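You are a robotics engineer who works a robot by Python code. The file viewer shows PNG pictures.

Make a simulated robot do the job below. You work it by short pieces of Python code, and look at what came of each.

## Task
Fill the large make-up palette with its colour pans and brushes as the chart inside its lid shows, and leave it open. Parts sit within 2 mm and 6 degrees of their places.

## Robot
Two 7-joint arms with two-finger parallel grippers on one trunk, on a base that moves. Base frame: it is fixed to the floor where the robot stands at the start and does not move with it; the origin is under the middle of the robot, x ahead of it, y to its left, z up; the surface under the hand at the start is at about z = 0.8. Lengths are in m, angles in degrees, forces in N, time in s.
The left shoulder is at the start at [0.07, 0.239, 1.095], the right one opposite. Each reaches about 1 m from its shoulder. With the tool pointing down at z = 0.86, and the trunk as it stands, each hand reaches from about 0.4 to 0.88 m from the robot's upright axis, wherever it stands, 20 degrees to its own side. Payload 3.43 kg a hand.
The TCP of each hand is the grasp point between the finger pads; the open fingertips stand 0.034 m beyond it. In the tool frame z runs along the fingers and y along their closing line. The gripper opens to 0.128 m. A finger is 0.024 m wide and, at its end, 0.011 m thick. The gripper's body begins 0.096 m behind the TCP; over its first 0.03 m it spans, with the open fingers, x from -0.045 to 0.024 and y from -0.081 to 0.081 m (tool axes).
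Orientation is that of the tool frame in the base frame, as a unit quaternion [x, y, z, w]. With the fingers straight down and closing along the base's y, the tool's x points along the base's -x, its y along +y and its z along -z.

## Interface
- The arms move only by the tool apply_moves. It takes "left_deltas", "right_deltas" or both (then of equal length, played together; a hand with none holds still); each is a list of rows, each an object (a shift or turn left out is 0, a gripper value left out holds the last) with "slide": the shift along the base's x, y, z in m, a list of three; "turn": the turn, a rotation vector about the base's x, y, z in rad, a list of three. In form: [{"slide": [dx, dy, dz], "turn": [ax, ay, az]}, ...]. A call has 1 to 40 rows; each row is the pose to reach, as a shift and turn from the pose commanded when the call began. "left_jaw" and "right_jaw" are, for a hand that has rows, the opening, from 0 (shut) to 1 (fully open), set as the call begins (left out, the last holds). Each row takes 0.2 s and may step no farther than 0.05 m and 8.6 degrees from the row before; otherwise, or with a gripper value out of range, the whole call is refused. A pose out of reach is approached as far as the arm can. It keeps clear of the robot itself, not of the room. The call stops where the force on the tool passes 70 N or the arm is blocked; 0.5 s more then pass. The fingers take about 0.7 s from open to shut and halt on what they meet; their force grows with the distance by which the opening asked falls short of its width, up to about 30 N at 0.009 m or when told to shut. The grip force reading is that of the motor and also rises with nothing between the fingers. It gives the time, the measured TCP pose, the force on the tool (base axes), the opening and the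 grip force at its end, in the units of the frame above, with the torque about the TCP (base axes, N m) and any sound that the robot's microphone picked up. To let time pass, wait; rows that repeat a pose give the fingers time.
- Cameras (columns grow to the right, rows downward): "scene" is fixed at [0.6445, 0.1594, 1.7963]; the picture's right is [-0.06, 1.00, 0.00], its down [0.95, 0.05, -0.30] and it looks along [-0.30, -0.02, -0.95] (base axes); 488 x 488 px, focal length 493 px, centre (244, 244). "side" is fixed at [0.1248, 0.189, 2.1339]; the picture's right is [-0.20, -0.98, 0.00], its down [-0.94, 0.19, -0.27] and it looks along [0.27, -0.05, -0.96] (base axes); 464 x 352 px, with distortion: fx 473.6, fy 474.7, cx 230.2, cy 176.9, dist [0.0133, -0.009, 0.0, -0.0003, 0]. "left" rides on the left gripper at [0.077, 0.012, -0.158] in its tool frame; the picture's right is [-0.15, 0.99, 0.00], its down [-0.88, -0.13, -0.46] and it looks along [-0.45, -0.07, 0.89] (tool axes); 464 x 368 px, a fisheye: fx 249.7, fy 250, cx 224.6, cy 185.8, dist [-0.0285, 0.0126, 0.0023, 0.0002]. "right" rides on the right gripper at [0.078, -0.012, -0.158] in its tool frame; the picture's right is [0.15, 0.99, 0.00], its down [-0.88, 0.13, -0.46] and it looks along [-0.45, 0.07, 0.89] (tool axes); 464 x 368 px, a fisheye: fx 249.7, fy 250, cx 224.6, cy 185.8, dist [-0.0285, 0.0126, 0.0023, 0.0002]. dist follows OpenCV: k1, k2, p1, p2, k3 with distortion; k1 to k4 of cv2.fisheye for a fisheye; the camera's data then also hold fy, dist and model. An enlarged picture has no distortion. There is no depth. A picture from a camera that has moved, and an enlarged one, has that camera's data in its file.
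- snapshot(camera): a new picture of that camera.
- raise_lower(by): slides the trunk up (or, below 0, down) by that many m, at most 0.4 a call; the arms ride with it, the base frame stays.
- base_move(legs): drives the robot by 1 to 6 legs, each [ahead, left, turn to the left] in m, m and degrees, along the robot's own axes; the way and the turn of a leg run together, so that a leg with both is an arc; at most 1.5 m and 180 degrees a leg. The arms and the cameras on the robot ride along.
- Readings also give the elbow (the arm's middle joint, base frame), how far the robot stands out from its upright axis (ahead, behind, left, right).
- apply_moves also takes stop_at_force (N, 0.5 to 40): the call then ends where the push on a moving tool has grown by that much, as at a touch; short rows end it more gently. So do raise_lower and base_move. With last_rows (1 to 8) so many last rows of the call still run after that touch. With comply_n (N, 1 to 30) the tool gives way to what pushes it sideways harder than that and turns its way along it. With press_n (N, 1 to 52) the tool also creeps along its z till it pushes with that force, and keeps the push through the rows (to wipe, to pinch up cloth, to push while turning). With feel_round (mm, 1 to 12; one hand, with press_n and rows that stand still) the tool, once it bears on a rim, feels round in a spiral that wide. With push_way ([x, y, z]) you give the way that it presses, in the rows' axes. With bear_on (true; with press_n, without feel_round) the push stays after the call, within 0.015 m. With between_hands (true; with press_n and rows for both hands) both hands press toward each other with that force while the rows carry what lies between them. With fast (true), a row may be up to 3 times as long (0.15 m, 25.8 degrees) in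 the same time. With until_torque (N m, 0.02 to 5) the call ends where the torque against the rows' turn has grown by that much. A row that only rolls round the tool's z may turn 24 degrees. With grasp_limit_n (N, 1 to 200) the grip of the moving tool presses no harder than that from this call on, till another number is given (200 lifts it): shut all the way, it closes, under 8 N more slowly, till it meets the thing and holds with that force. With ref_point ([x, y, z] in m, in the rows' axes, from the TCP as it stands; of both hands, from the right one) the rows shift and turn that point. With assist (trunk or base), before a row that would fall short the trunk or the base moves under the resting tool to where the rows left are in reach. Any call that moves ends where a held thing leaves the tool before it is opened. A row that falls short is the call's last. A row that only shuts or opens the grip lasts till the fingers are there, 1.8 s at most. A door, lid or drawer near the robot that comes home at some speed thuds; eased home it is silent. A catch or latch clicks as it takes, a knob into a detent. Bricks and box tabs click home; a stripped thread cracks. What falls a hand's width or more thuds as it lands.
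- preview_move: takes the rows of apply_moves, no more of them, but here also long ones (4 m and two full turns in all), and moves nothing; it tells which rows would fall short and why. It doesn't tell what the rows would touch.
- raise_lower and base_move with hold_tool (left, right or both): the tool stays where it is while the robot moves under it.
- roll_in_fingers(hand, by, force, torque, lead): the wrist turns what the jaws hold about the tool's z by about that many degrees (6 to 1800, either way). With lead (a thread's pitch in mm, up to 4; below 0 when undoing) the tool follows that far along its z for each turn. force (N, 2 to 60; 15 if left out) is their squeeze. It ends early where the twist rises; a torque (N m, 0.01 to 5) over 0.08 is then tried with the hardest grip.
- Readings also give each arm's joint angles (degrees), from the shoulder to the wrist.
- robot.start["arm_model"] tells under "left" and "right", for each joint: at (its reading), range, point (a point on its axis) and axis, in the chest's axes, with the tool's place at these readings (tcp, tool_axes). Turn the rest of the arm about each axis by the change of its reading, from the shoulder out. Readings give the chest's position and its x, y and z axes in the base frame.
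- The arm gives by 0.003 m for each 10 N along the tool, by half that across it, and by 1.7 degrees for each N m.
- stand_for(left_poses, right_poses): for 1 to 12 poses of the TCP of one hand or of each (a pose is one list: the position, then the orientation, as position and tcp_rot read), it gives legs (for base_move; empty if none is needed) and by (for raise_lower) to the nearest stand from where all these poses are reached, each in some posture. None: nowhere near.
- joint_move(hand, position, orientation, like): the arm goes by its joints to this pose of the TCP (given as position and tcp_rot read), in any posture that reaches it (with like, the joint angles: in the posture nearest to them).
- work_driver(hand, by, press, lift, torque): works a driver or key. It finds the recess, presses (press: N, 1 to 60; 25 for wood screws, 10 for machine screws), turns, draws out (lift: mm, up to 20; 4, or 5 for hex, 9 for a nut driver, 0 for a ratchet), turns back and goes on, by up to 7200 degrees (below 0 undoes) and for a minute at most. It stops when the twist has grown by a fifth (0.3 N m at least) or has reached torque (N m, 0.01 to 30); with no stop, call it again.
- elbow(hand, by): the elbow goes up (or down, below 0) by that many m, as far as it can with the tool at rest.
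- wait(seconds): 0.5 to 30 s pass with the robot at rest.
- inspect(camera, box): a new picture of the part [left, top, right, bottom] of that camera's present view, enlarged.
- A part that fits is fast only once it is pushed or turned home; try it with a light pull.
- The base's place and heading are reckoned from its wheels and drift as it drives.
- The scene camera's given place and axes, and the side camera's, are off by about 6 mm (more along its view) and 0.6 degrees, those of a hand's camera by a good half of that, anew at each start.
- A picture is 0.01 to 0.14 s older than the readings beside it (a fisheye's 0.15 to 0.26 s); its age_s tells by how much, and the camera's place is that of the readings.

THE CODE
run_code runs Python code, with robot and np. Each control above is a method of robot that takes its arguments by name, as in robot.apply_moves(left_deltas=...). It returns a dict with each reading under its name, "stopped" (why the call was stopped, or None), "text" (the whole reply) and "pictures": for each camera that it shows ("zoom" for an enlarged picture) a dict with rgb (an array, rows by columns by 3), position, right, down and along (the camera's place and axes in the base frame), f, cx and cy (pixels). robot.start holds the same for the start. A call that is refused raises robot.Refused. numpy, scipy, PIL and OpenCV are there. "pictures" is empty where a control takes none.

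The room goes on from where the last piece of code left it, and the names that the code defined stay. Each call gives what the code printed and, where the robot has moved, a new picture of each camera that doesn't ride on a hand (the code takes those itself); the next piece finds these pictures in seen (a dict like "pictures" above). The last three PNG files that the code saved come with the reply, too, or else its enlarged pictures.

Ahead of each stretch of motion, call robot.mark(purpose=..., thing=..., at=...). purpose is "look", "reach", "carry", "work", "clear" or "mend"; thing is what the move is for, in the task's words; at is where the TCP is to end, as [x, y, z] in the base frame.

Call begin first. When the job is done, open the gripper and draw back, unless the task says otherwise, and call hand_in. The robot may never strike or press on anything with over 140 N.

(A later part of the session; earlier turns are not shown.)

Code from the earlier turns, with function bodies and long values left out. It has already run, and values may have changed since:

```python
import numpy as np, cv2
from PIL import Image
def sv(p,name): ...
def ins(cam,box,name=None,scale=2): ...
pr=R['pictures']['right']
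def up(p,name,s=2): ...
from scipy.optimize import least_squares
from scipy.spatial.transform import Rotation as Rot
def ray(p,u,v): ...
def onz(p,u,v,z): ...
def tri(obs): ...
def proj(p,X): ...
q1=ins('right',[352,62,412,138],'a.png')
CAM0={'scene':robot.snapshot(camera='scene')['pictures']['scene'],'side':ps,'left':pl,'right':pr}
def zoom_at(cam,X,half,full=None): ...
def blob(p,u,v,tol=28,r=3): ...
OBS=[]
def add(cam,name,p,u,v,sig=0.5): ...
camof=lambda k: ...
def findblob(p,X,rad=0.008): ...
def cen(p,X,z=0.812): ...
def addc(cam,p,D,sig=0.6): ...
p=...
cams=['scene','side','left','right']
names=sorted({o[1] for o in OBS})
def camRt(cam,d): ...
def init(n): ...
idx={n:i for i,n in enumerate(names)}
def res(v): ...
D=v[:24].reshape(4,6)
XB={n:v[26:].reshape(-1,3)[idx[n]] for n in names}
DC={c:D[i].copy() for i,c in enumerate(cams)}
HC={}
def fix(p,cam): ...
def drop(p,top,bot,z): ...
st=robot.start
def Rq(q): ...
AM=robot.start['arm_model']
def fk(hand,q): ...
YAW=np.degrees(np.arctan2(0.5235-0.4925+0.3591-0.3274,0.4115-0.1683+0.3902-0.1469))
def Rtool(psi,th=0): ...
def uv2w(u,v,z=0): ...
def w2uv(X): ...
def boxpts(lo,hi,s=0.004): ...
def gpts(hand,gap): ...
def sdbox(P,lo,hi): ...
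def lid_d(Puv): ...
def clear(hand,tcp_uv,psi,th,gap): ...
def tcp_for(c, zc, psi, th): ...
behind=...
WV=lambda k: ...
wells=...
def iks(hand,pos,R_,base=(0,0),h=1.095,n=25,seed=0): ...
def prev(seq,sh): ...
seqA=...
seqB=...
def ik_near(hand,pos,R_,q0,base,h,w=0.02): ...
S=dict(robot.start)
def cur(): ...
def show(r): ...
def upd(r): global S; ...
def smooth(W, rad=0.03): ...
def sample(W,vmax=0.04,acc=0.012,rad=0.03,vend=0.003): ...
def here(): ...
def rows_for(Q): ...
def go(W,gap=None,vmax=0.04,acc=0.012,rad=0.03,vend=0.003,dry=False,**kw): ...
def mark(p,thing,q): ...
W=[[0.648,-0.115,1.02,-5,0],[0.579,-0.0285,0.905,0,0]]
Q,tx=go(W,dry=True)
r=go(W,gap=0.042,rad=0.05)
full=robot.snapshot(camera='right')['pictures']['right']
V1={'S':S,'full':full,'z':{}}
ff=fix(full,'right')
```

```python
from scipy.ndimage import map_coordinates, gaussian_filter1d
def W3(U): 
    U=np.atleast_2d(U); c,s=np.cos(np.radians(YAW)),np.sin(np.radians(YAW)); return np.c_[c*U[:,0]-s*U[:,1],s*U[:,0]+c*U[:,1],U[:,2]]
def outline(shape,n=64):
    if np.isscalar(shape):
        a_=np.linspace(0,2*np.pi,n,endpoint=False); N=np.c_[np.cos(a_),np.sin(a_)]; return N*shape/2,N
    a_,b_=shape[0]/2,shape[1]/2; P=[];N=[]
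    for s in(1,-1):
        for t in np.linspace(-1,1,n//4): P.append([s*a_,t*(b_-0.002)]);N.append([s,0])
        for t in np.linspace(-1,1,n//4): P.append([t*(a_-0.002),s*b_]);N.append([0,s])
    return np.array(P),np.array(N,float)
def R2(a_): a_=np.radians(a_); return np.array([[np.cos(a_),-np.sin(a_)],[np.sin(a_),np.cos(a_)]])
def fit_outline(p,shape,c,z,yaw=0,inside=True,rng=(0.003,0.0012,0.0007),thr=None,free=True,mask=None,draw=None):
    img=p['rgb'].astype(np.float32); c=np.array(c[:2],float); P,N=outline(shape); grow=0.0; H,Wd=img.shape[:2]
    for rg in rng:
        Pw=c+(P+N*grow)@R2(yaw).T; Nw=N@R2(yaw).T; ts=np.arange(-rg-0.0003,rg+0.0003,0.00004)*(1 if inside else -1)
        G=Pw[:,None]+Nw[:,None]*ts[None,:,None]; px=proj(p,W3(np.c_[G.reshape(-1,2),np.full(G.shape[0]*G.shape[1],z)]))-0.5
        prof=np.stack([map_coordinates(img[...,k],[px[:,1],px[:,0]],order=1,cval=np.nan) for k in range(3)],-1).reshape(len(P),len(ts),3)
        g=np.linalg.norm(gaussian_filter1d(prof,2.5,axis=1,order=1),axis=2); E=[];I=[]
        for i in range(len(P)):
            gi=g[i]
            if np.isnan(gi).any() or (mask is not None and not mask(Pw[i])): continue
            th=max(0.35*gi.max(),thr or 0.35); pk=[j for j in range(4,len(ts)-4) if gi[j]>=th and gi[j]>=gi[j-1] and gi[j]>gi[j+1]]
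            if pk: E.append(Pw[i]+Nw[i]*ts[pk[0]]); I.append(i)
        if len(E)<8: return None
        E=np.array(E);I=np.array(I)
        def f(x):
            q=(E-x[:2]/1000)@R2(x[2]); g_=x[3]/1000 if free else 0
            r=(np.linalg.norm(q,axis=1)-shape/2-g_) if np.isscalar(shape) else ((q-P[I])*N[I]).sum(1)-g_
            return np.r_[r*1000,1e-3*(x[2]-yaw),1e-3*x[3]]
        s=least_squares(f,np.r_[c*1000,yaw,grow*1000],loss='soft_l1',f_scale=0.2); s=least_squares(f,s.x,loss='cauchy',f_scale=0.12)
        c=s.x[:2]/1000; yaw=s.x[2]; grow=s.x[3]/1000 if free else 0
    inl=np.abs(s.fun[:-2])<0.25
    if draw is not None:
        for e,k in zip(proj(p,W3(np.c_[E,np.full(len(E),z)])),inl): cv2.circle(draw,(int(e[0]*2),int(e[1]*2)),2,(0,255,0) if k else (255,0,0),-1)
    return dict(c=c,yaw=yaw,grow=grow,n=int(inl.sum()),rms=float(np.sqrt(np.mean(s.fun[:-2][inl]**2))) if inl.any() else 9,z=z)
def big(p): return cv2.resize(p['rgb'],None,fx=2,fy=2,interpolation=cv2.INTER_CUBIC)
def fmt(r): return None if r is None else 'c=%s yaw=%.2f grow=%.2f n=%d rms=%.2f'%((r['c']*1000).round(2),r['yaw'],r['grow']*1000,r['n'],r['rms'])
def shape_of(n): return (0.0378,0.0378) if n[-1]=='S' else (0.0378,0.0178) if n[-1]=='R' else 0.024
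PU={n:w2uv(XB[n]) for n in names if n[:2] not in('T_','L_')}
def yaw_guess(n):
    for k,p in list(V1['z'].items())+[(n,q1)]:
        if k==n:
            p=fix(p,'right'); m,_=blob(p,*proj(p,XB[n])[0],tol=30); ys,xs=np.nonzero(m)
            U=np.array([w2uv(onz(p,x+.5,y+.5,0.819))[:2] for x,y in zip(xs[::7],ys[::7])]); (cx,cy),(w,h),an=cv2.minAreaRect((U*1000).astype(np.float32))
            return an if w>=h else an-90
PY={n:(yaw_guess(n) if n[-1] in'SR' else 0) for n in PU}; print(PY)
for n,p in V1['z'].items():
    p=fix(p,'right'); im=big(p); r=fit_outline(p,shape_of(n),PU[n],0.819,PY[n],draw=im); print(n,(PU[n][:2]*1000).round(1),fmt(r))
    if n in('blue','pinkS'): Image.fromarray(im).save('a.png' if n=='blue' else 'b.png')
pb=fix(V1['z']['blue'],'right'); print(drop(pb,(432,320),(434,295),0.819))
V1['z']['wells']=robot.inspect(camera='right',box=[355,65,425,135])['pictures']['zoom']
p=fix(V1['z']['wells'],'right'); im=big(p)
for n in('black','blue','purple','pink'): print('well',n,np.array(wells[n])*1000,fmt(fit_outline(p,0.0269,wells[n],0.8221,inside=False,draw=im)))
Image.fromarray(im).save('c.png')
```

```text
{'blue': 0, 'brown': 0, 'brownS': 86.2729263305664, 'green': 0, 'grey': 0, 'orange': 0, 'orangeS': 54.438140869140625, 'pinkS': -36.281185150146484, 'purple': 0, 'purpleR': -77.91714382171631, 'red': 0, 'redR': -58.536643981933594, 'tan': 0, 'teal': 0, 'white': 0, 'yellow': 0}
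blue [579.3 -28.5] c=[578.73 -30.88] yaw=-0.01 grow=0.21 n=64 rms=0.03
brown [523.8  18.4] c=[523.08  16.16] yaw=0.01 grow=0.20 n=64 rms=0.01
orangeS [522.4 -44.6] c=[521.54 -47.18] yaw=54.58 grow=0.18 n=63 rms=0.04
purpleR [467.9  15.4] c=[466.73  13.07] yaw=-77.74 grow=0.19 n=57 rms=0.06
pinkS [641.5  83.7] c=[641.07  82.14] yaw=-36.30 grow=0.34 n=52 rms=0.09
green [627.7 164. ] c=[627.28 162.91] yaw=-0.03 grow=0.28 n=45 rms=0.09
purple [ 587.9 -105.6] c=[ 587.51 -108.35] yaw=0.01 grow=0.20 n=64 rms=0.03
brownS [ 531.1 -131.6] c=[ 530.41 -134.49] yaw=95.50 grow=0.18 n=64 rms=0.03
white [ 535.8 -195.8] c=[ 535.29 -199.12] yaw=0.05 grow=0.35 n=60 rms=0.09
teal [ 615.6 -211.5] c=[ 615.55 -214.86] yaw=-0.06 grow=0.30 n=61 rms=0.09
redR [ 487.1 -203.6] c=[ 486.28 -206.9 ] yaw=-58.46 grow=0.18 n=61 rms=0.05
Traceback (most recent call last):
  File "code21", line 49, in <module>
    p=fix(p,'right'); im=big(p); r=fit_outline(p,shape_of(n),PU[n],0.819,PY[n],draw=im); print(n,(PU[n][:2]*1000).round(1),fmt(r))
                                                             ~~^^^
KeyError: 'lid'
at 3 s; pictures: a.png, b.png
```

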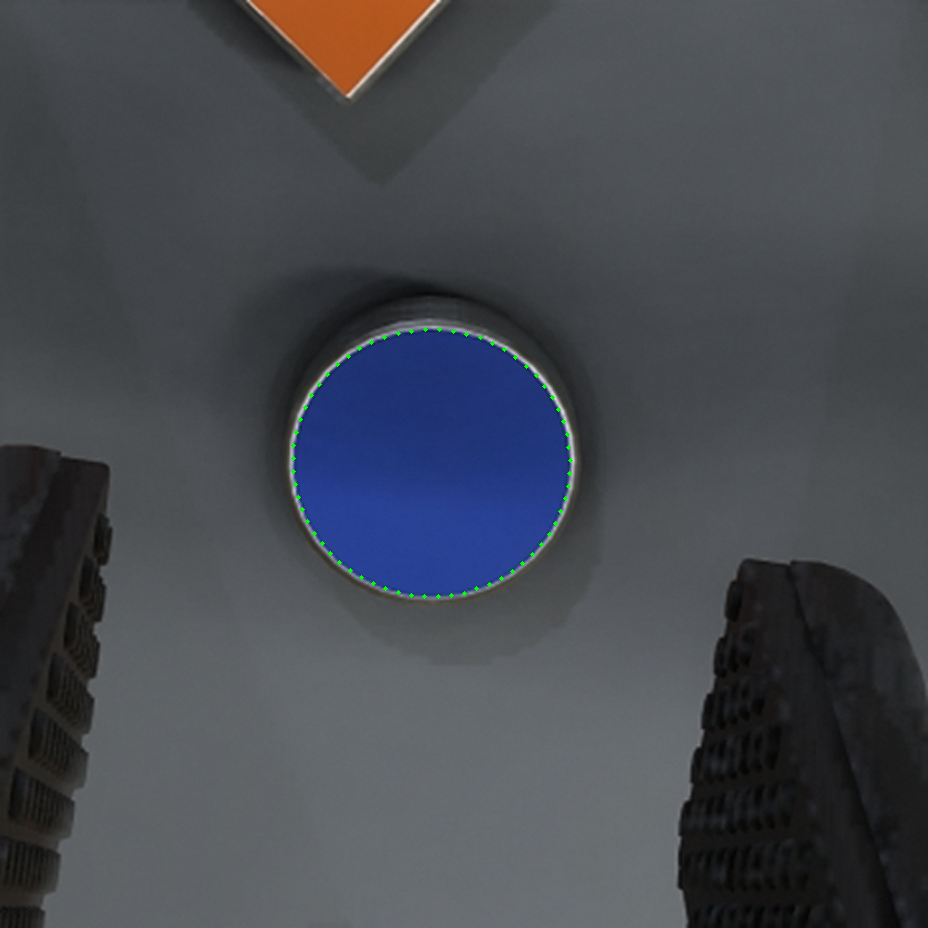

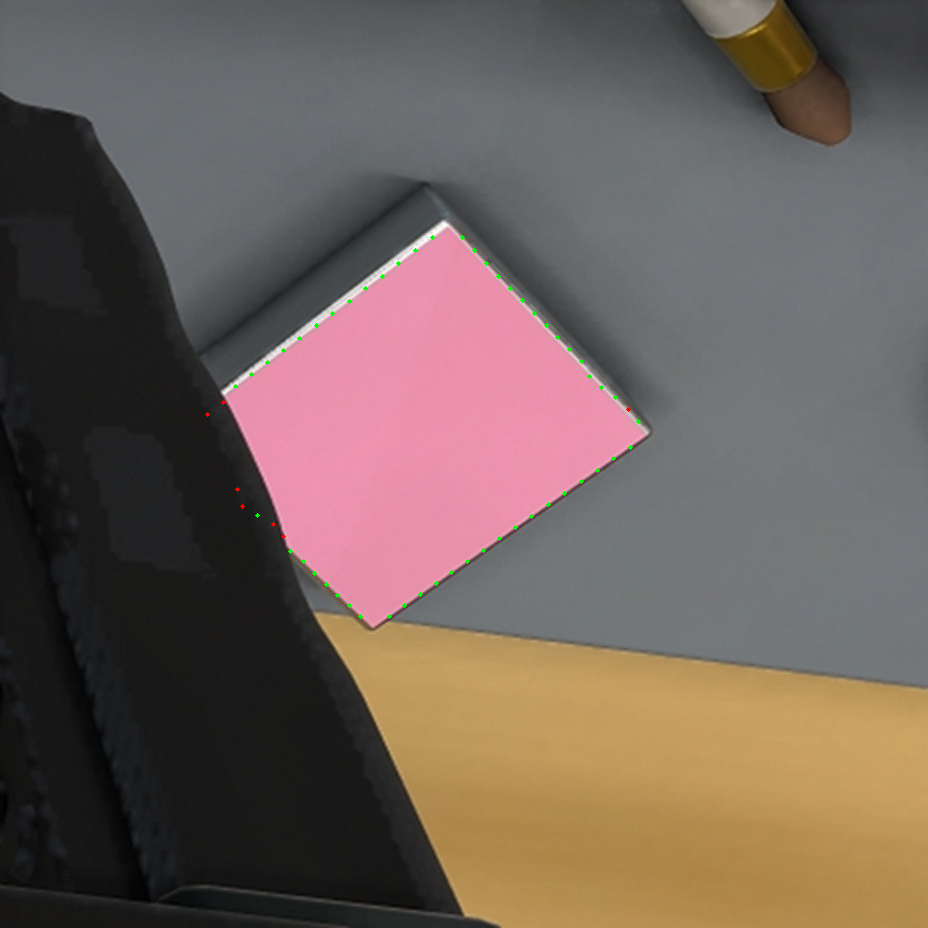

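```python
PY['brownS']=5.5
pb=fix(V1['z']['blue'],'right'); print(drop(pb,(432,320),(434,295),0.819), drop(fix(V1['z']['pinkS'],'right'),(445,219),(425,183),0.819))
V1['z']['wells']=robot.inspect(camera='right',box=[355,65,425,135])['pictures']['zoom']
p=fix(V1['z']['wells'],'right'); im=big(p)
for n in('black','blue','purple','pink'): print('well',n,np.array(wells[n])*1000,fmt(fit_outline(p,0.0269,wells[n],0.8221,inside=False,draw=im)))
Image.fromarray(im).save('c.png')
ft=robot.inspect(camera='right',box=[185,130,265,200])['pictures']['zoom']; up(ft,'a.png'); V1['z']['tips']=ft
t,R_=cur()
for s in(-1,1): print([(2*proj(fix(ft,'right'),t+R_@[x,s*0.02115,0.034])[0]).round(0) for x in(0.012,-0.012)])
im=Image.fromarray(np.hstack([pr['rgb'][125:185,125:165],pr['rgb'][140:200,280:320]])).resize((960,720),Image.BICUBIC); im.save('b.png')
```

```text
(array([0.5654, 0.0398, 0.819 ]), np.float64(8.209229028215859)) (array([0.5987, 0.155 , 0.819 ]), np.float64(8.121514950002906))
well black [477.9 127.1] c=[476.73 125.7 ] yaw=-0.00 grow=0.19 n=64 rms=0.05
well blue [477.9 165.2] c=[476.66 164.11] yaw=-0.03 grow=0.21 n=64 rms=0.06
well purple [516.  127.1] c=[515.11 125.8 ] yaw=0.02 grow=0.23 n=64 rms=0.06
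well pink [516.  165.2] c=[515.03 164.19] yaw=0.03 grow=0.22 n=64 rms=0.07
[array([175., 255.]), array([142., 555.])]
[array([751., 339.]), array([689., 631.])]
at 3 s; pictures: c.png, a.png, b.png
```

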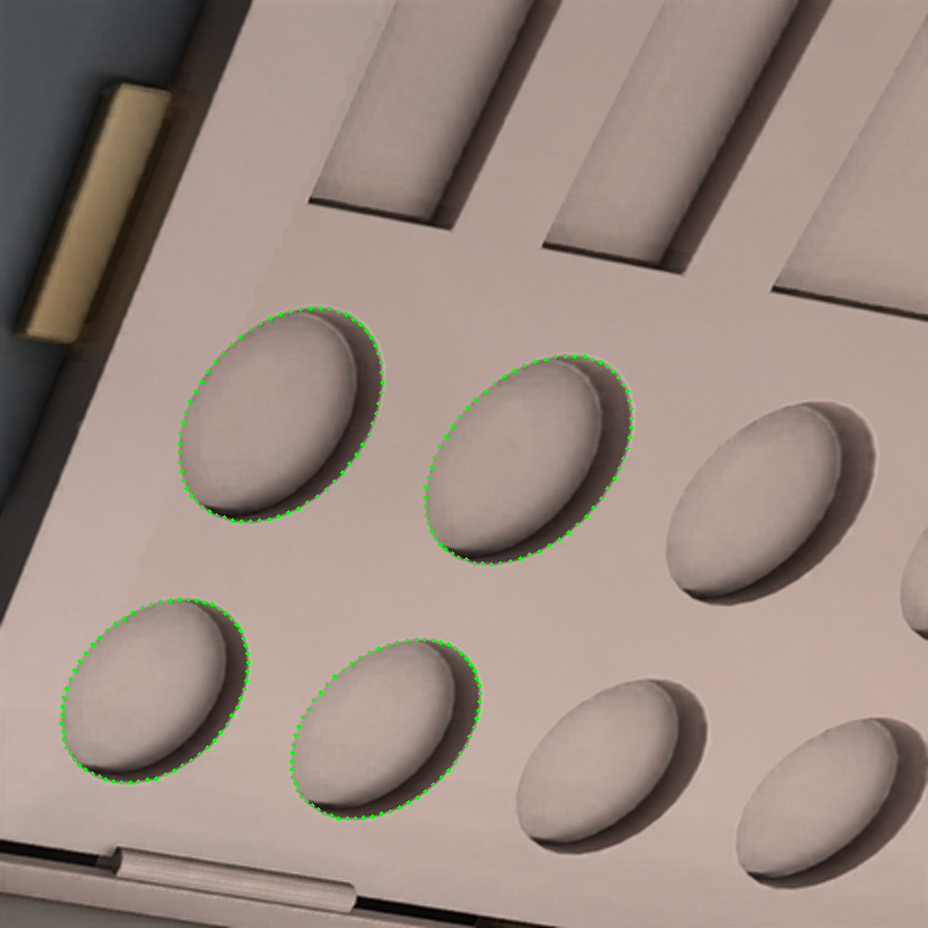

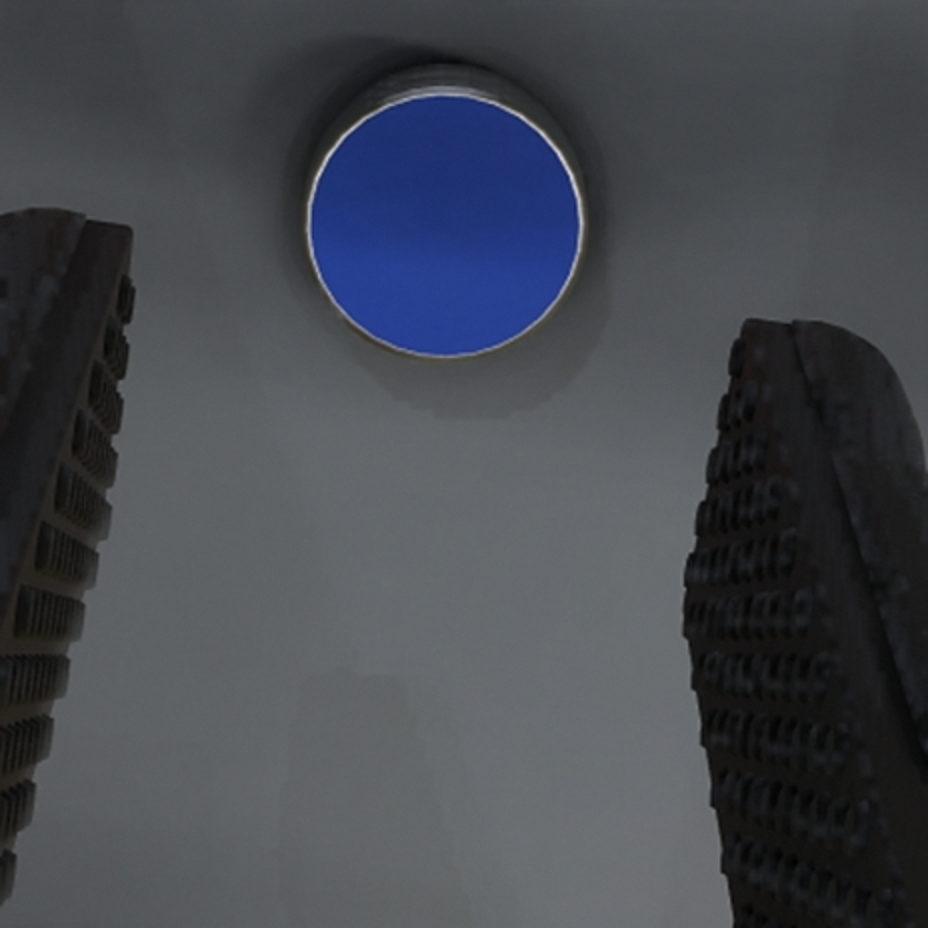

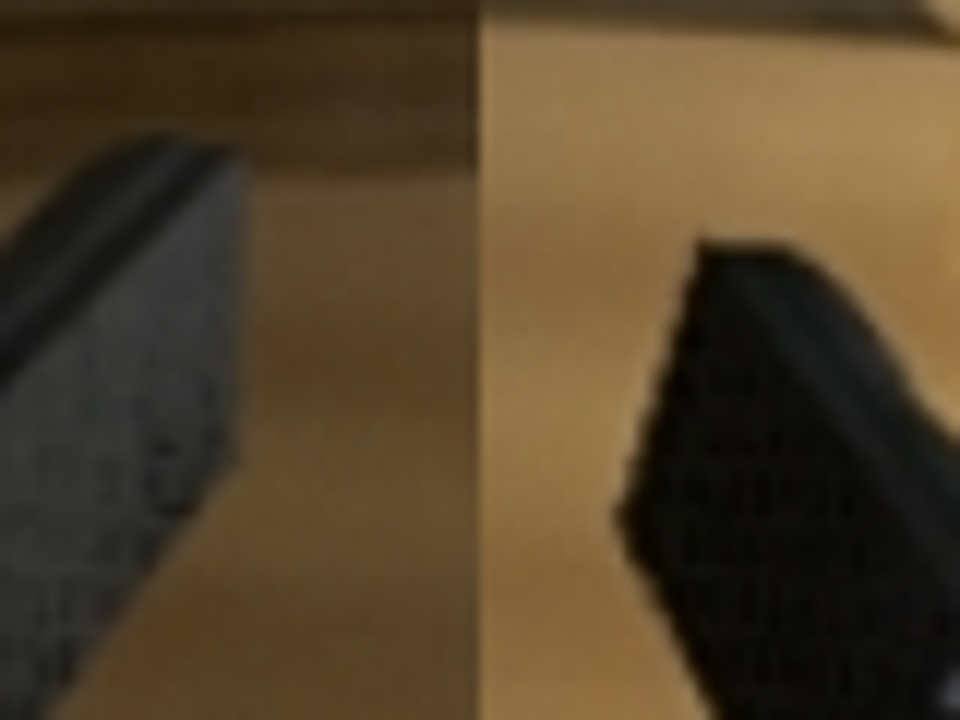

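```python
def camR(p):
    R0=np.c_[p['right'],p['down'],p['along']]; U,_,Vt=np.linalg.svd(R0); return U@Vt
# nominal mount (camera in the tool frame), averaged from both views
def mount_of(p,Sr):
    Rt=Rq(Sr['right_tcp_rot']); return Rt.T@camR(p),Rt.T@(np.array(p['position'])-Sr['right_position'])
m0=mount_of(pr,st); m1=mount_of(V1['full'],V1['S']); print(m0,m1)
MR=Rot.from_matrix([m0[0],m1[0]]).mean().as_matrix(); MT=(m0[1]+m1[1])/2
def nrm(p,u,v):
    o,d=ray(p,u,v); q=camR(p).T@d; return q[:2]/q[2]
TIPS=[(nrm(pr,145.83,138.17),1,-1,0.1279,0.3/250),(nrm(pr,144.83,163.75),-1,-1,0.1279,0.3/250),(nrm(pr,298.17,160.0),1,1,0.1279,0.3/250),(nrm(pr,291.08,182.9),-1,1,0.1279,0.3/250),
(nrm(ft,133/2,226/2),1,-1,0.0423,1/ft['f']),(nrm(ft,745/2,319/2),1,1,0.0423,1/ft['f'])]
OB2=list(OBS)
for n,p in V1['z'].items():
    if n in PU:
        q=fix(p,'right'); r=fit_outline(q,shape_of(n),PU[n],0.819,PY[n]); PY[n]=r['yaw'] if n[-1] in'SR' else 0
        u,v=proj(q,W3(np.r_[r['c'],0.819]))[0]; OB2.append(('v1',n,(u-p['cx'])/p['f'],(v-p['cy'])/p['f'],0.00035))
p=V1['z']['lid']
for n,cs in {'tray':dict(fr=(449,367),br=(299,750),bl=(646,808)),'R1':dict(fr=(439,490),fl=(477,496),br=(397,589),bl=(433,596)),'S1':dict(fr=(569,517),fl=(644,531),br=(516,612),bl=(584,625)),'S3':dict(fr=(759,556),fl=(825,571),br=(690,646),bl=(750,657))}.items():
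    for c_,(u,v) in cs.items(): OB2.append(('v1','T_'+n+'_'+c_,(u/2-p['cx'])/p['f'],(v/2-p['cy'])/p['f'],0.6/p['f']))
VP={'right':(camR(pr),pr['position']),'v1':(camR(V1['full']),V1['full']['position'])}
def res2(v):
    D=v[:18].reshape(3,6); H=v[18:24]; E=v[24:36].reshape(2,6); wx,e,zp,zt=v[36:40]; X=v[40:].reshape(-1,3); r=[]
    RT={c:camRt(c,D[i]) for i,c in enumerate(cams[:3])}
    for i,k in enumerate(('right','v1')):
        R0,t0=VP[k]; Rc=R0@Rot.from_rotvec(H[3:]).as_matrix(); tc=t0+R0@H[:3]
        RT[k]=(Rot.from_rotvec(E[i,3:]).as_matrix()@Rc,tc+E[i,:3]); r+=list(E[i,:3]/0.001)+list(E[i,3:]/np.radians(0.12))
    for cam,n,x,y,s in OB2:
        R_,t=RT[cam]; q=R_.T@(X[idx[n]]-t); r+=[(q[0]/q[2]-x)/s,(q[1]/q[2]-y)/s]
    for i in range(3):
        k=1 if i<2 else 0.6; r+=list(D[i,:3]/(0.0045*k))+list(D[i,3:]/(np.radians(0.4)*k))
    r+=list(H[:3]/0.0025)+list(H[3:]/np.radians(0.22))+[(wx-0.0118)/0.0004,(e-0.0008)/0.0008]
    Rm=MR@Rot.from_rotvec(H[3:]).as_matrix(); tm=MT+MR@H[:3]
    for xy,sx,sy,g,s in TIPS:
        q=Rm.T@(np.array([sx*wx,sy*(g/2+e),0.034])-tm); r+=list((q[:2]/q[2]-xy)/s)
    for n in names:
        if n[:2]=='T_': r.append((X[idx[n],2]-zt)/0.0001)
        elif n[:2]!='L_': r.append((X[idx[n],2]-zp)/0.0002)
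    return np.array(r)
s2=least_squares(res2,np.r_[D[:3].ravel(),HC['right'],np.zeros(12),0.0118,0.001,0.819,0.822,np.array([XB[n] for n in names]).ravel()],x_scale=0.001,loss='soft_l1')
v=s2.x; sdv=np.sqrt(np.diag(np.linalg.inv(s2.jac.T@s2.jac)))
print('rms',np.sqrt(np.mean(s2.fun**2))); print('H',v[18:21]*1000,np.degrees(v[21:24]),sdv[18:21]*1000,np.degrees(sdv[21:24]))
print('E',v[24:36].reshape(2,6)[:,:3]*1000,np.degrees(v[24:36].reshape(2,6)[:,3:])); print('wx,e,zp,zt',v[36:40],sdv[36:40])
XB2={n:v[40:].reshape(-1,3)[idx[n]] for n in names}
for n in('blue','teal','tan','T_tray_fr','T_tray_bl'): print(n,(XB2[n]-XB[n])*1000)
```

```text
(array([[ 0.1465, -0.8803, -0.4512],
       [ 0.9892,  0.1295,  0.0687],
       [-0.002 , -0.4564,  0.8898]]), array([ 0.0767, -0.0125, -0.1583])) (array([[ 0.1463, -0.8798, -0.4522],
       [ 0.9892,  0.1306,  0.0659],
       [ 0.0011, -0.457 ,  0.8895]]), array([ 0.0786, -0.0112, -0.1589]))
rms 0.5464314616642211
H [ 2.6541  2.051  -0.2086] [-0.1853  0.1999 -0.2084] [0.3834 0.449  0.7884] [0.114  0.1031 0.1095]
E [[-0.53   -0.9908  0.6939]
 [ 0.2826  1.2917 -0.2364]] [[ 0.0128 -0.0254  0.078 ]
 [-0.0302 -0.0048 -0.007 ]]
wx,e,zp,zt [0.0116 0.0011 0.8195 0.8227] [0.0002 0.0002 0.0016 0.0016]
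blue [0.6227 1.1649 0.4314]
teal [0.8408 1.5658 0.4775]
tan [0.0464 0.6455 0.4366]
T_tray_fr [0.9128 0.5837 0.6177]
T_tray_bl [0.3346 0.4184 0.631 ]
at 3 s; pictures: none, as the robot has not moved
```

```python
XB=XB2; H=v[18:24].copy(); HC['right']=H.copy()
for i,c_ in enumerate(cams[:3]): DC[c_]=v[:18].reshape(3,6)[i].copy()
RM=MR@Rot.from_rotvec(H[3:]).as_matrix(); TM=MT+MR@H[:3]; ZP=0.8195; ZT=0.8227
PU={n:w2uv(XB[n]) for n in names if n[:2] not in('T_','L_')}
WS={n:(0.0272 if n[-1] not in 'SR' and n not in('long','short') else None) for n in wells}
WS.update(purpleR=(0.041,0.021),redR=(0.041,0.021),brownS=(0.041,0.041),orangeS=(0.041,0.041),pinkS=(0.041,0.041),long=(0.0084,0.1252),short=(0.0084,0.073))
pA=fix(robot.inspect(camera='scene',box=[243,236,333,326])['pictures']['zoom'],'scene'); pB=fix(robot.inspect(camera='scene',box=[290,234,380,324])['pictures']['zoom'],'scene')
WM={}
for n,c_ in wells.items():
    p=pA if c_[1]<0.22 else pB
    r=fit_outline(p,WS[n],c_,ZT,inside=False,rng=(0.0025,0.0012,0.0008)); print(n,np.array(c_)*1000,fmt(r)); WM[n]=r['c']
mark('reach','blue round pan',[0.579,-0.0285,0.905])
r=upd(robot.base_move(legs=[[-0.04,0.32,0]],hold_tool='right')); print(r['robot x, y, heading'])
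if r['stopped'] is None:
    r=upd(robot.raise_lower(by=0.12,hold_tool='right')); print(r['text'])
```

```text
purple [516.  127.1] c=[516.88 127.91] yaw=-0.05 grow=-0.08 n=64 rms=0.07
pink [516.  165.2] c=[516.78 165.98] yaw=0.01 grow=-0.08 n=64 rms=0.07
red [516.  203.3] c=[516.68 204.01] yaw=-0.01 grow=-0.07 n=64 rms=0.06
orange [516.  241.4] c=[516.58 242.04] yaw=-0.02 grow=-0.06 n=64 rms=0.06
yellow [516.  279.5] c=[516.48 280.08] yaw=-0.01 grow=-0.07 n=64 rms=0.06
white [516.  317.6] c=[516.39 318.11] yaw=-0.01 grow=-0.07 n=64 rms=0.07
black [477.9 127.1] c=[478.8  127.86] yaw=0.01 grow=-0.09 n=64 rms=0.07
blue [477.9 165.2] c=[478.69 165.89] yaw=-0.02 grow=-0.08 n=64 rms=0.06
teal [477.9 203.3] c=[478.6  203.94] yaw=0.03 grow=-0.09 n=63 rms=0.06
green [477.9 241.4] c=[478.52 241.95] yaw=-0.03 grow=-0.09 n=64 rms=0.06
brown [477.9 279.5] c=[478.42 280.01] yaw=0.01 grow=-0.10 n=64 rms=0.06
tan [477.9 317.6] c=[478.32 318.06] yaw=-0.01 grow=-0.08 n=64 rms=0.07
purpleR [432.8 128.4] c=[433.65 128.79] yaw=0.02 grow=0.05 n=64 rms=0.09
redR [432.8 162.2] c=[433.57 162.78] yaw=0.08 grow=0.08 n=64 rms=0.09
brownS [432.7 206.3] c=[433.48 206.82] yaw=0.11 grow=0.10 n=64 rms=0.10
orangeS [432.7 258.4] c=[433.38 258.87] yaw=0.11 grow=0.09 n=64 rms=0.09
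pinkS [432.7 310.6] c=[433.26 310.97] yaw=0.20 grow=0.09 n=64 rms=0.09
long [392.5 268.5] c=[393.24 268.8 ] yaw=0.15 grow=0.21 n=52 rms=0.14
short [392.5 152.2] c=[393.51 152.66] yaw=0.17 grow=0.24 n=60 rms=0.13
t=9.9 stop: None pos [0.5798 0.0422 0.906 ] uv [580.4 -32.3 906. ] psi,th,roll [ 0.22 -0.12  0.11] F [-0.1, 0.7, -0.9] gap 0.0423 0.0 
   q [93.5, 46.6, -87.5, 100.0, 93.0, -94.1, 46.3] elb [0.3474, -0.2118, 1.1173] chest [-0.0349, 0.3167, 1.095] []
[-0.0397, 0.316, 0.1]
t=12.2 stop: None pos [0.5796 0.0424 0.9055] uv [580.3 -32.  905.5] psi,th,roll [ 0.22 -0.12  0.11] F [0.8, -0.9, -0.3] gap 0.0423 0.0 
   q [83.6, 46.3, -91.6, 99.5, 84.3, -84.2, 46.2] elb [0.3499, -0.2088, 1.1745] chest [-0.0344, 0.3166, 1.2144] []
time: 12.2
left_position: [0.3953, 0.7343, 1.2686]
left_tcp_rot: [-0.002, 1.0, 0.0, 0.0]
left_force: [0.3, 0.2, 0.5]
left_wrist_torque: [0.01, 0.01, -0.02]
left_finger_gap: 0.1279
left_finger_force: 0.1
left_joint angles: [-5.2, 129.6, 22.0, 110.3, 131.8, -88.2, 29.5]
left_elbow: [0.0861, 0.8807, 1.4952]
right_position: [0.5796, 0.0424, 0.9055]
right_tcp_rot: [-0.066, 0.998, 0.001, 0.001]
right_force: [0.8, -0.9, -0.3]
right_wrist_torque: [-0.04, 0.03, 0.02]
right_finger_gap: 0.0423
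right_finger_force: 0.0
right_joint angles: [83.6, 46.3, -91.6, 99.5, 84.3, -84.2, 46.2]
right_elbow: [0.3499, -0.2088, 1.1745]
trunk travel left (down, up): [-0.696, 0.244]
robot x, y, heading: [-0.0396, 0.3159, 0.1]
stands out: [0.671, 0.299, 0.65, 0.6]
chest position: [-0.0344, 0.3166, 1.2144]
chest axes: [[1.0, 0.002, -0.0033], [-0.002, 1.0, -0.0004], [0.0033, 0.0004, 1.0]]
at 12 s; pictures: scene, side, 081_zoom.png, 082_zoom.png
```

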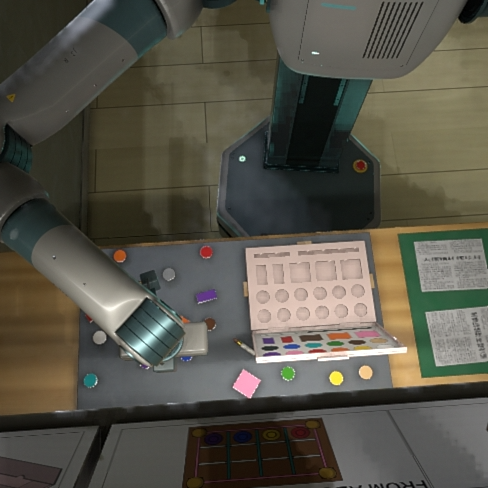

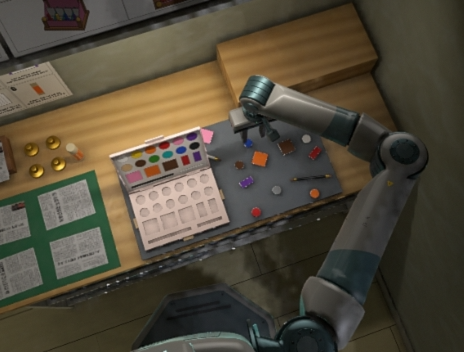

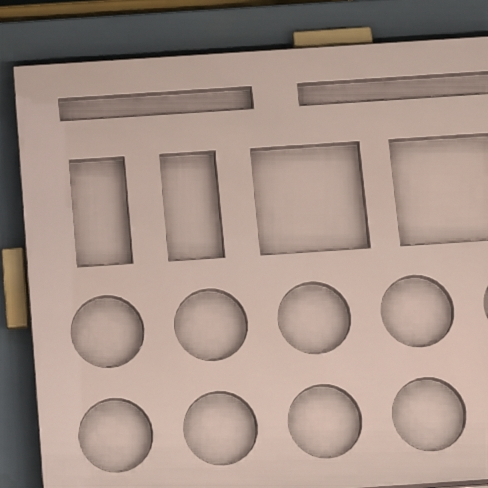

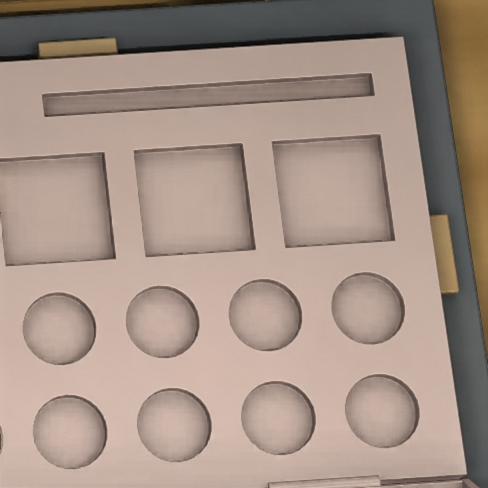

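```python
SH={'O':0.0243,'S':(0.0380,0.0380),'R':(0.0380,0.0181)}
def pshape(n): return SH[n[-1]] if n[-1] in 'SR' else SH['O']
FM={}
for n in PU: FM['p_'+n]=dict(shape=pshape(n),c=PU[n][:2].copy(),z=ZP,yaw=PY[n],inside=True)
for n in WM:
    if n not in('long','short'): FM['w_'+n]=dict(shape=WS[n],c=WM[n].copy(),z=ZT,yaw=0.13,inside=False)
OD={'R':np.eye(3),'t':np.zeros(3)}   # reading frame -> map frame
def withpose(p,Rc,tc):
    q=dict(p); q['position']=tc; q['right'],q['down'],q['along']=Rc.T; return q
def guess_cam(p):
    R0=camR(p); return OD['R']@R0@Rot.from_rotvec(H[3:]).as_matrix(), OD['R']@(np.array(p['position'])+R0@H[:3])+OD['t']
def hidden(X,Rc,tc,gap,held=None):
    Rt=Rc@RM.T; tt=tc-Rt@TM; s=np.linspace(0.03,0.995,150)[:,None]; L_=tc+(X-tc)*s; T=(L_-tt)@Rt
    if lid_d(w2uv(L_)).min()<0.001: return True
    if sdbox(T,[-0.026,-0.066,-0.17],[0.026,0.066,-0.094]).min()<0: return True
    Ta=np.c_[T[:,0],np.abs(T[:,1]),T[:,2]]
    if sdbox(Ta,[-0.013,gap/2,-0.1],[0.013,gap/2+0.013,0.035]).min()<0 or sdbox(Ta,[-0.013,gap/2,-0.1],[0.013,gap/2+0.018,0.005]).min()<0: return True
    if held is not None and sdbox(T,[held[0],-gap/2,0.028],[held[1],gap/2,0.04]).min()<0: return True
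    return False
LAST={}
def locate(held=None,maxf=12,rng=(0.003,0.0012,0.0007),want=(),quiet=False,skip=()):
    full=robot.snapshot(camera='right')['pictures']['right']; Rc,tc=guess_cam(full); Rc0,tc0=Rc.copy(),tc.copy(); gap=S['right_finger_gap']
    ff=withpose(full,Rc,tc); cand=[]
    for n,f in FM.items():
        if n in skip: continue
        X=W3(np.r_[f['c'],f['z']])[0]; u,v=proj(ff,X)[0]; P,_=outline(f['shape'],16); ring=W3(np.c_[f['c']+P@R2(f['yaw']).T,np.full(len(P),f['z'])]); px=proj(ff,ring)
        if px.min()<6 or px[:,0].max()>458 or px[:,1].max()>300 or np.hypot(u-224.6,v-185.8)>200: continue
        vis=np.mean([not hidden(x,Rc,tc,gap,held) for x in ring])
        if vis>0.8 or (n in want and vis>0.3): cand.append((0 if n in want else np.hypot(u-228,v-170),n,px))
    cand=sorted(cand,key=lambda x:x[0])[:maxf]; tiles=[]; todo=list(cand)
    while todo:
        grp=[todo.pop(0)]
        for c_ in list(todo):
            A=np.vstack([g[2] for g in grp]+[c_[2]])
            if np.ptp(A,axis=0).max()<105: grp.append(c_); todo=[x for x in todo if x[1]!=c_[1]]
        A=np.vstack([g[2] for g in grp]); m=(A.min(0)+A.max(0))/2; h=max(np.ptp(A,axis=0).max()/2+12,38)
        l=np.clip(m[0]-h,0,464-2*h); t_=np.clip(m[1]-h,0,368-2*h)
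        tiles.append((robot.inspect(camera='right',box=[int(l),int(t_),int(l+2*h),int(t_+2*h)])['pictures']['zoom'],[g[1] for g in grp]))
    for it in range(2):
        ob=[]; fits={}
        for p,ns in tiles:
            q=withpose(p,Rc,tc)
            for n in ns:
                f=FM[n]; r=fit_outline(q,f['shape'],f['c'],f['z'],f['yaw'],f['inside'],rng=rng if it==0 else (0.0012,0.0007))
                if r is None or r['n']<(22 if n in want else 40) or abs(r['grow'])>0.0006: continue
                fits[n]=r; X=W3(np.r_[r['c'],f['z']])[0]; d=Rc.T@(X-tc)
                if not f.get('loose'): ob.append((n,W3(np.r_[f['c'],f['z']])[0],d/np.linalg.norm(d),np.linalg.norm(d)))
        def fr_(x):
            R_=Rot.from_rotvec(x[3:]).as_matrix()@Rc0; t_=tc0+x[:3]; o=[]
            for n,X,d,L_ in ob:
                q=R_.T@(X-t_); o+=list((q/np.linalg.norm(q)-d)*L_/0.00015)
            return np.r_[o,x[:3]/0.004,x[3:]/np.radians([0.1,0.1,0.3])]
        s=least_squares(fr_,np.zeros(6),x_scale=0.001,loss='soft_l1'); Rn=Rot.from_rotvec(s.x[3:]).as_matrix()@Rc0; tn=tc0+s.x[:3]
        # carry the fits over into the solved pose
        for n,r in fits.items():
            d=Rn@Rc.T@(W3(np.r_[r['c'],r['z']])[0]-tc); r['c']=w2uv(tn+d*(r['z']-tn[2])/d[2])[:2]; r['yaw']+=np.degrees(Rot.from_matrix(Rn@Rc.T).as_rotvec()[2])
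        Rc,tc=Rn,tn
    Rt=Rc@RM.T; tt=tc-Rt@TM
    LAST.update(full=full,Rc=Rc,tc=tc,Rt=Rt,tt=tt,fits=fits,tiles=tiles,corr=s.x,n=len(ob))
    if not quiet:
        e=Rot.from_matrix(Rt@np.diag([-1.,1,-1])).as_euler('ZYX',degrees=True)-[YAW,0,0]
        print('  vis uv',(w2uv(tt)*1000).round(2),e.round(2),'n',len(ob),'rms %.2f'%(0.15*np.sqrt(np.mean(s.fun[:-6]**2)*3) if ob else -1),'corr',(s.x[:3]*1000).round(2),np.degrees(s.x[3:]).round(2))
    return LAST
Lc=locate(rng=(0.007,0.002,0.001))
for n,r in Lc['fits'].items(): print(n,fmt(r),((r['c']-FM[n]['c'])*1000).round(2))
up(Lc['full'],'a.png')
```

```text
vis uv [577.06 -38.07 906.4 ] [ 0.08 -0.18  0.  ] n 12 rms 0.05 corr [-2.26 -6.19  1.08] [-0.06 -0.03  0.02]
p_blue c=[580.04 -27.45] yaw=-0.02 grow=-0.11 n=64 rms=0.06 [ 0.   -0.01]
p_purple c=[ 588.77 -104.35] yaw=0.02 grow=-0.11 n=64 rms=0.05 [-0.03  0.01]
p_orangeS c=[523.29 -43.61] yaw=54.69 grow=-0.12 n=63 rms=0.02 [0.01 0.02]
p_pinkS c=[641.88  84.67] yaw=-36.26 grow=0.12 n=60 rms=0.08 [-0.02 -0.05]
p_brown c=[524.71  19.17] yaw=-0.00 grow=-0.09 n=64 rms=0.04 [ 0.02 -0.07]
p_purpleR c=[468.91  16.19] yaw=-77.86 grow=-0.08 n=60 rms=0.05 [ 0.08 -0.03]
p_brownS c=[ 532.09 -130.31] yaw=5.53 grow=-0.08 n=63 rms=0.08 [-0.03  0.05]
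p_teal c=[ 616.65 -210.03] yaw=0.01 grow=0.01 n=52 rms=0.10 [0.03 0.04]
p_white c=[ 536.92 -194.57] yaw=0.00 grow=0.11 n=53 rms=0.08 [-0.02 -0.06]
w_purple c=[516.85 127.94] yaw=0.14 grow=-0.03 n=64 rms=0.08 [-0.03  0.03]
w_pink c=[516.76 166.02] yaw=0.12 grow=-0.05 n=64 rms=0.08 [-0.01  0.05]
w_black c=[478.78 127.92] yaw=0.12 grow=-0.06 n=64 rms=0.07 [-0.02  0.05]
at 12 s; pictures: a.png
```

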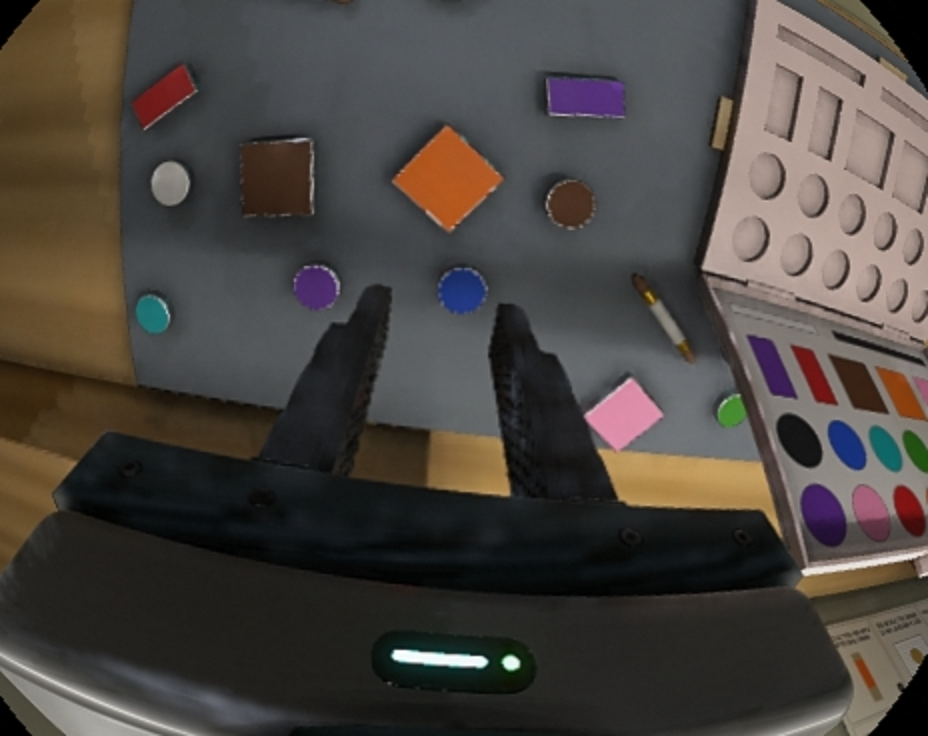

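```python
EST={'t':Lc['tt'].copy(),'R':Lc['Rt'].copy()}
OD['t']=OD['t']+Lc['corr'][:3]
def cur(): return EST['t'].copy(),EST['R'].copy()
def see(**kw):
    L_=locate(**kw)
    if L_['n']>=3:
        print('  err vs expected (uv mm)',(w2uv(L_['tt']-EST['t'])*1000).round(2),np.degrees(Rot.from_matrix(L_['Rt']@EST['R'].T).as_rotvec()).round(2))
        EST['t'],EST['R']=L_['tt'].copy(),L_['Rt'].copy(); OD['t']=OD['t']+0.5*L_['corr'][:3]
    return L_
def go(W,gap=None,vmax=0.04,acc=0.012,rad=0.03,vend=0.003,dry=False,**kw):
    Q=sample([here()]+[list(w) for w in W],vmax,acc,rad,vend); rows=rows_for(Q)
    if dry: return Q,robot.preview_move(right_deltas=rows)['text']
    if gap is not None: kw['right_jaw']=float(gap/0.128)
    t_before=np.array(S['right_position']); r=upd(robot.apply_moves(right_deltas=rows,**kw))
    if r['stopped'] is None: EST['t'],EST['R']=uv2w(*Q[-1][:3]),Rtool(Q[-1][3]+YAW,Q[-1][4])
    else: EST['t'],EST['R']=EST['t']+np.array(r['right_position'])-t_before,Rq(r['right_tcp_rot'])
    return r
def jaw(gap,n=1,**kw): return upd(robot.apply_moves(right_deltas=[{}]*n,right_jaw=float(gap/0.128),**kw))
c_=FM['p_blue']['c']; W=[[c_[0],c_[1],0.875,0,0],[c_[0],c_[1],ZP-0.004+0.034,0,0]]
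mark('reach','blue round pan',W[-1]); go(W,vmax=0.02,acc=0.008,vend=0.002)
L_=see(want=('p_blue',)); print(fmt(L_['fits'].get('p_blue')))
ins('right',[185,135,265,215],'a.png')
```

```text
t=14.4 stop: None pos [0.5794 0.0543 0.8507] uv [581.6 -20.2 850.7] psi,th,roll [ 0.22 -0.12  0.11] F [-0.1, -0.6, 0.4] gap 0.0423 0.0 
   q [78.6, 44.2, -92.7, 97.2, 80.2, -80.2, 46.7] elb [0.3548, -0.1992, 1.1499] chest [-0.0344, 0.3167, 1.2143] []
  vis uv [579.51 -27.06 851.15] [ 0.09 -0.25  0.04] n 9 rms 0.06 corr [1.23 0.38 0.94] [-0.1  -0.03 -0.  ]
  err vs expected (uv mm) [-0.53  0.38  1.65] [ 0.08 -0.24  0.09]
None
at 14 s; pictures: scene, side, a.png
```

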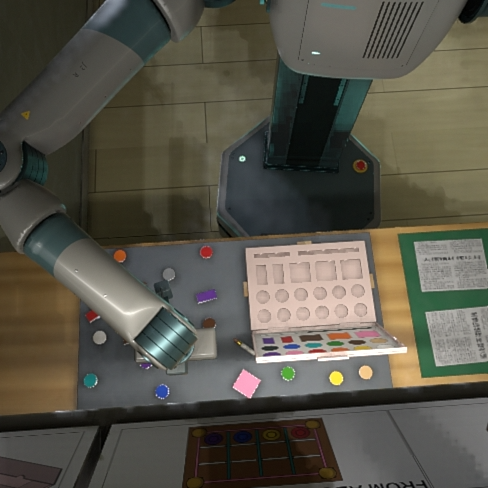

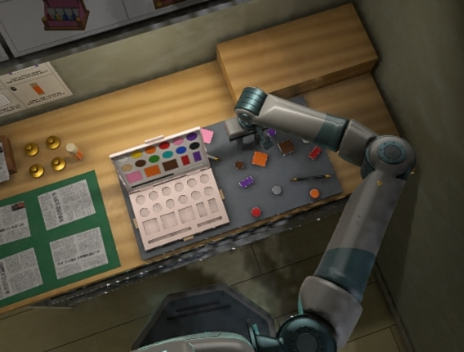

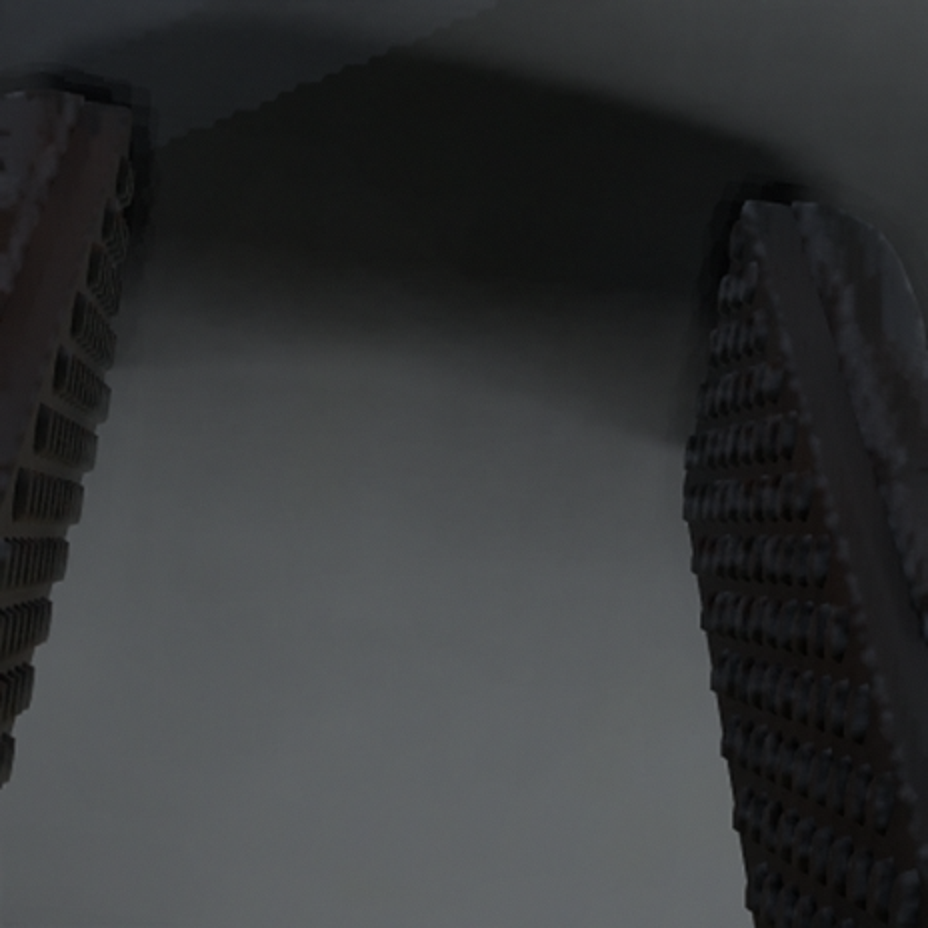

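```python
print(S['text'])
L_=locate(maxf=16)
for n,r in L_['fits'].items(): print(n,fmt(r),((r['c']-FM[n]['c'])*1000).round(2))
up(L_['full'],'a.png')
pz=fix(ins('scene',[120,330,200,410],'b.png'),'scene'); X=w2uv(onz(fix(CAM0['scene'],'scene'),162.5,391.5,ZP)); print(X, fmt(fit_outline(pz,SH['O'],X,ZP)))
ins('side',[215,80,335,171],'c.png')
```

```text
time: 14.4
left_position: [0.3953, 0.7343, 1.2688]
left_tcp_rot: [-0.002, 1.0, -0.001, 0.0]
left_force: [0.4, -0.1, 0.1]
left_wrist_torque: [0.0, -0.01, 0.01]
left_finger_gap: 0.1279
left_finger_force: 0.1
left_joint angles: [-5.2, 129.6, 22.0, 110.3, 131.8, -88.3, 29.5]
left_elbow: [0.0861, 0.8807, 1.4952]
right_position: [0.5794, 0.0543, 0.8507]
right_tcp_rot: [-0.066, 0.998, 0.001, 0.001]
right_force: [-0.1, -0.6, 0.4]
right_wrist_torque: [-0.01, 0.0, -0.02]
right_finger_gap: 0.0423
right_finger_force: 0.0
right_joint angles: [78.6, 44.2, -92.7, 97.2, 80.2, -80.2, 46.7]
right_elbow: [0.3548, -0.1992, 1.1499]
right joints allow a turn about the tool's z of: [130.0, -220.0]
trunk travel left (down, up): [-0.696, 0.244]
robot x, y, heading: [-0.0396, 0.3159, 0.1]
stands out: [0.672, 0.299, 0.65, 0.589]
chest position: [-0.0344, 0.3167, 1.2143]
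chest axes: [[1.0, 0.002, -0.0033], [-0.002, 1.0, -0.0004], [0.0033, 0.0004, 1.0]]
  vis uv [579.52 -27.07 851.15] [ 0.08 -0.25  0.05] n 9 rms 0.07 corr [0.65 0.18 0.47] [-0.09 -0.03 -0.01]
p_brown c=[524.73  19.19] yaw=0.02 grow=-0.04 n=64 rms=0.02 [ 0.04 -0.05]
p_orangeS c=[523.23 -43.72] yaw=54.58 grow=-0.06 n=64 rms=0.05 [-0.05 -0.09]
p_purple c=[ 588.76 -104.35] yaw=0.03 grow=-0.09 n=61 rms=0.07 [-0.04  0.01]
p_brownS c=[ 532.12 -130.34] yaw=5.52 grow=-0.05 n=64 rms=0.07 [0.   0.02]
p_purpleR c=[468.89  16.28] yaw=-77.86 grow=-0.00 n=60 rms=0.07 [0.06 0.06]
p_green c=[628.15 164.8 ] yaw=-0.02 grow=0.08 n=62 rms=0.09 [ 0.04 -0.01]
w_purple c=[516.79 127.99] yaw=0.15 grow=-0.04 n=64 rms=0.07 [-0.09  0.07]
p_teal c=[ 616.63 -210.02] yaw=0.02 grow=0.01 n=56 rms=0.11 [0.01 0.05]
p_white c=[ 536.95 -194.53] yaw=-0.03 grow=0.16 n=57 rms=0.09 [ 0.   -0.01]
[ 0.6455 -0.0742  0.8195] c=[645.71 -74.52] yaw=0.00 grow=-0.19 n=64 rms=0.04
at 14 s; pictures: a.png, b.png, c.png
```

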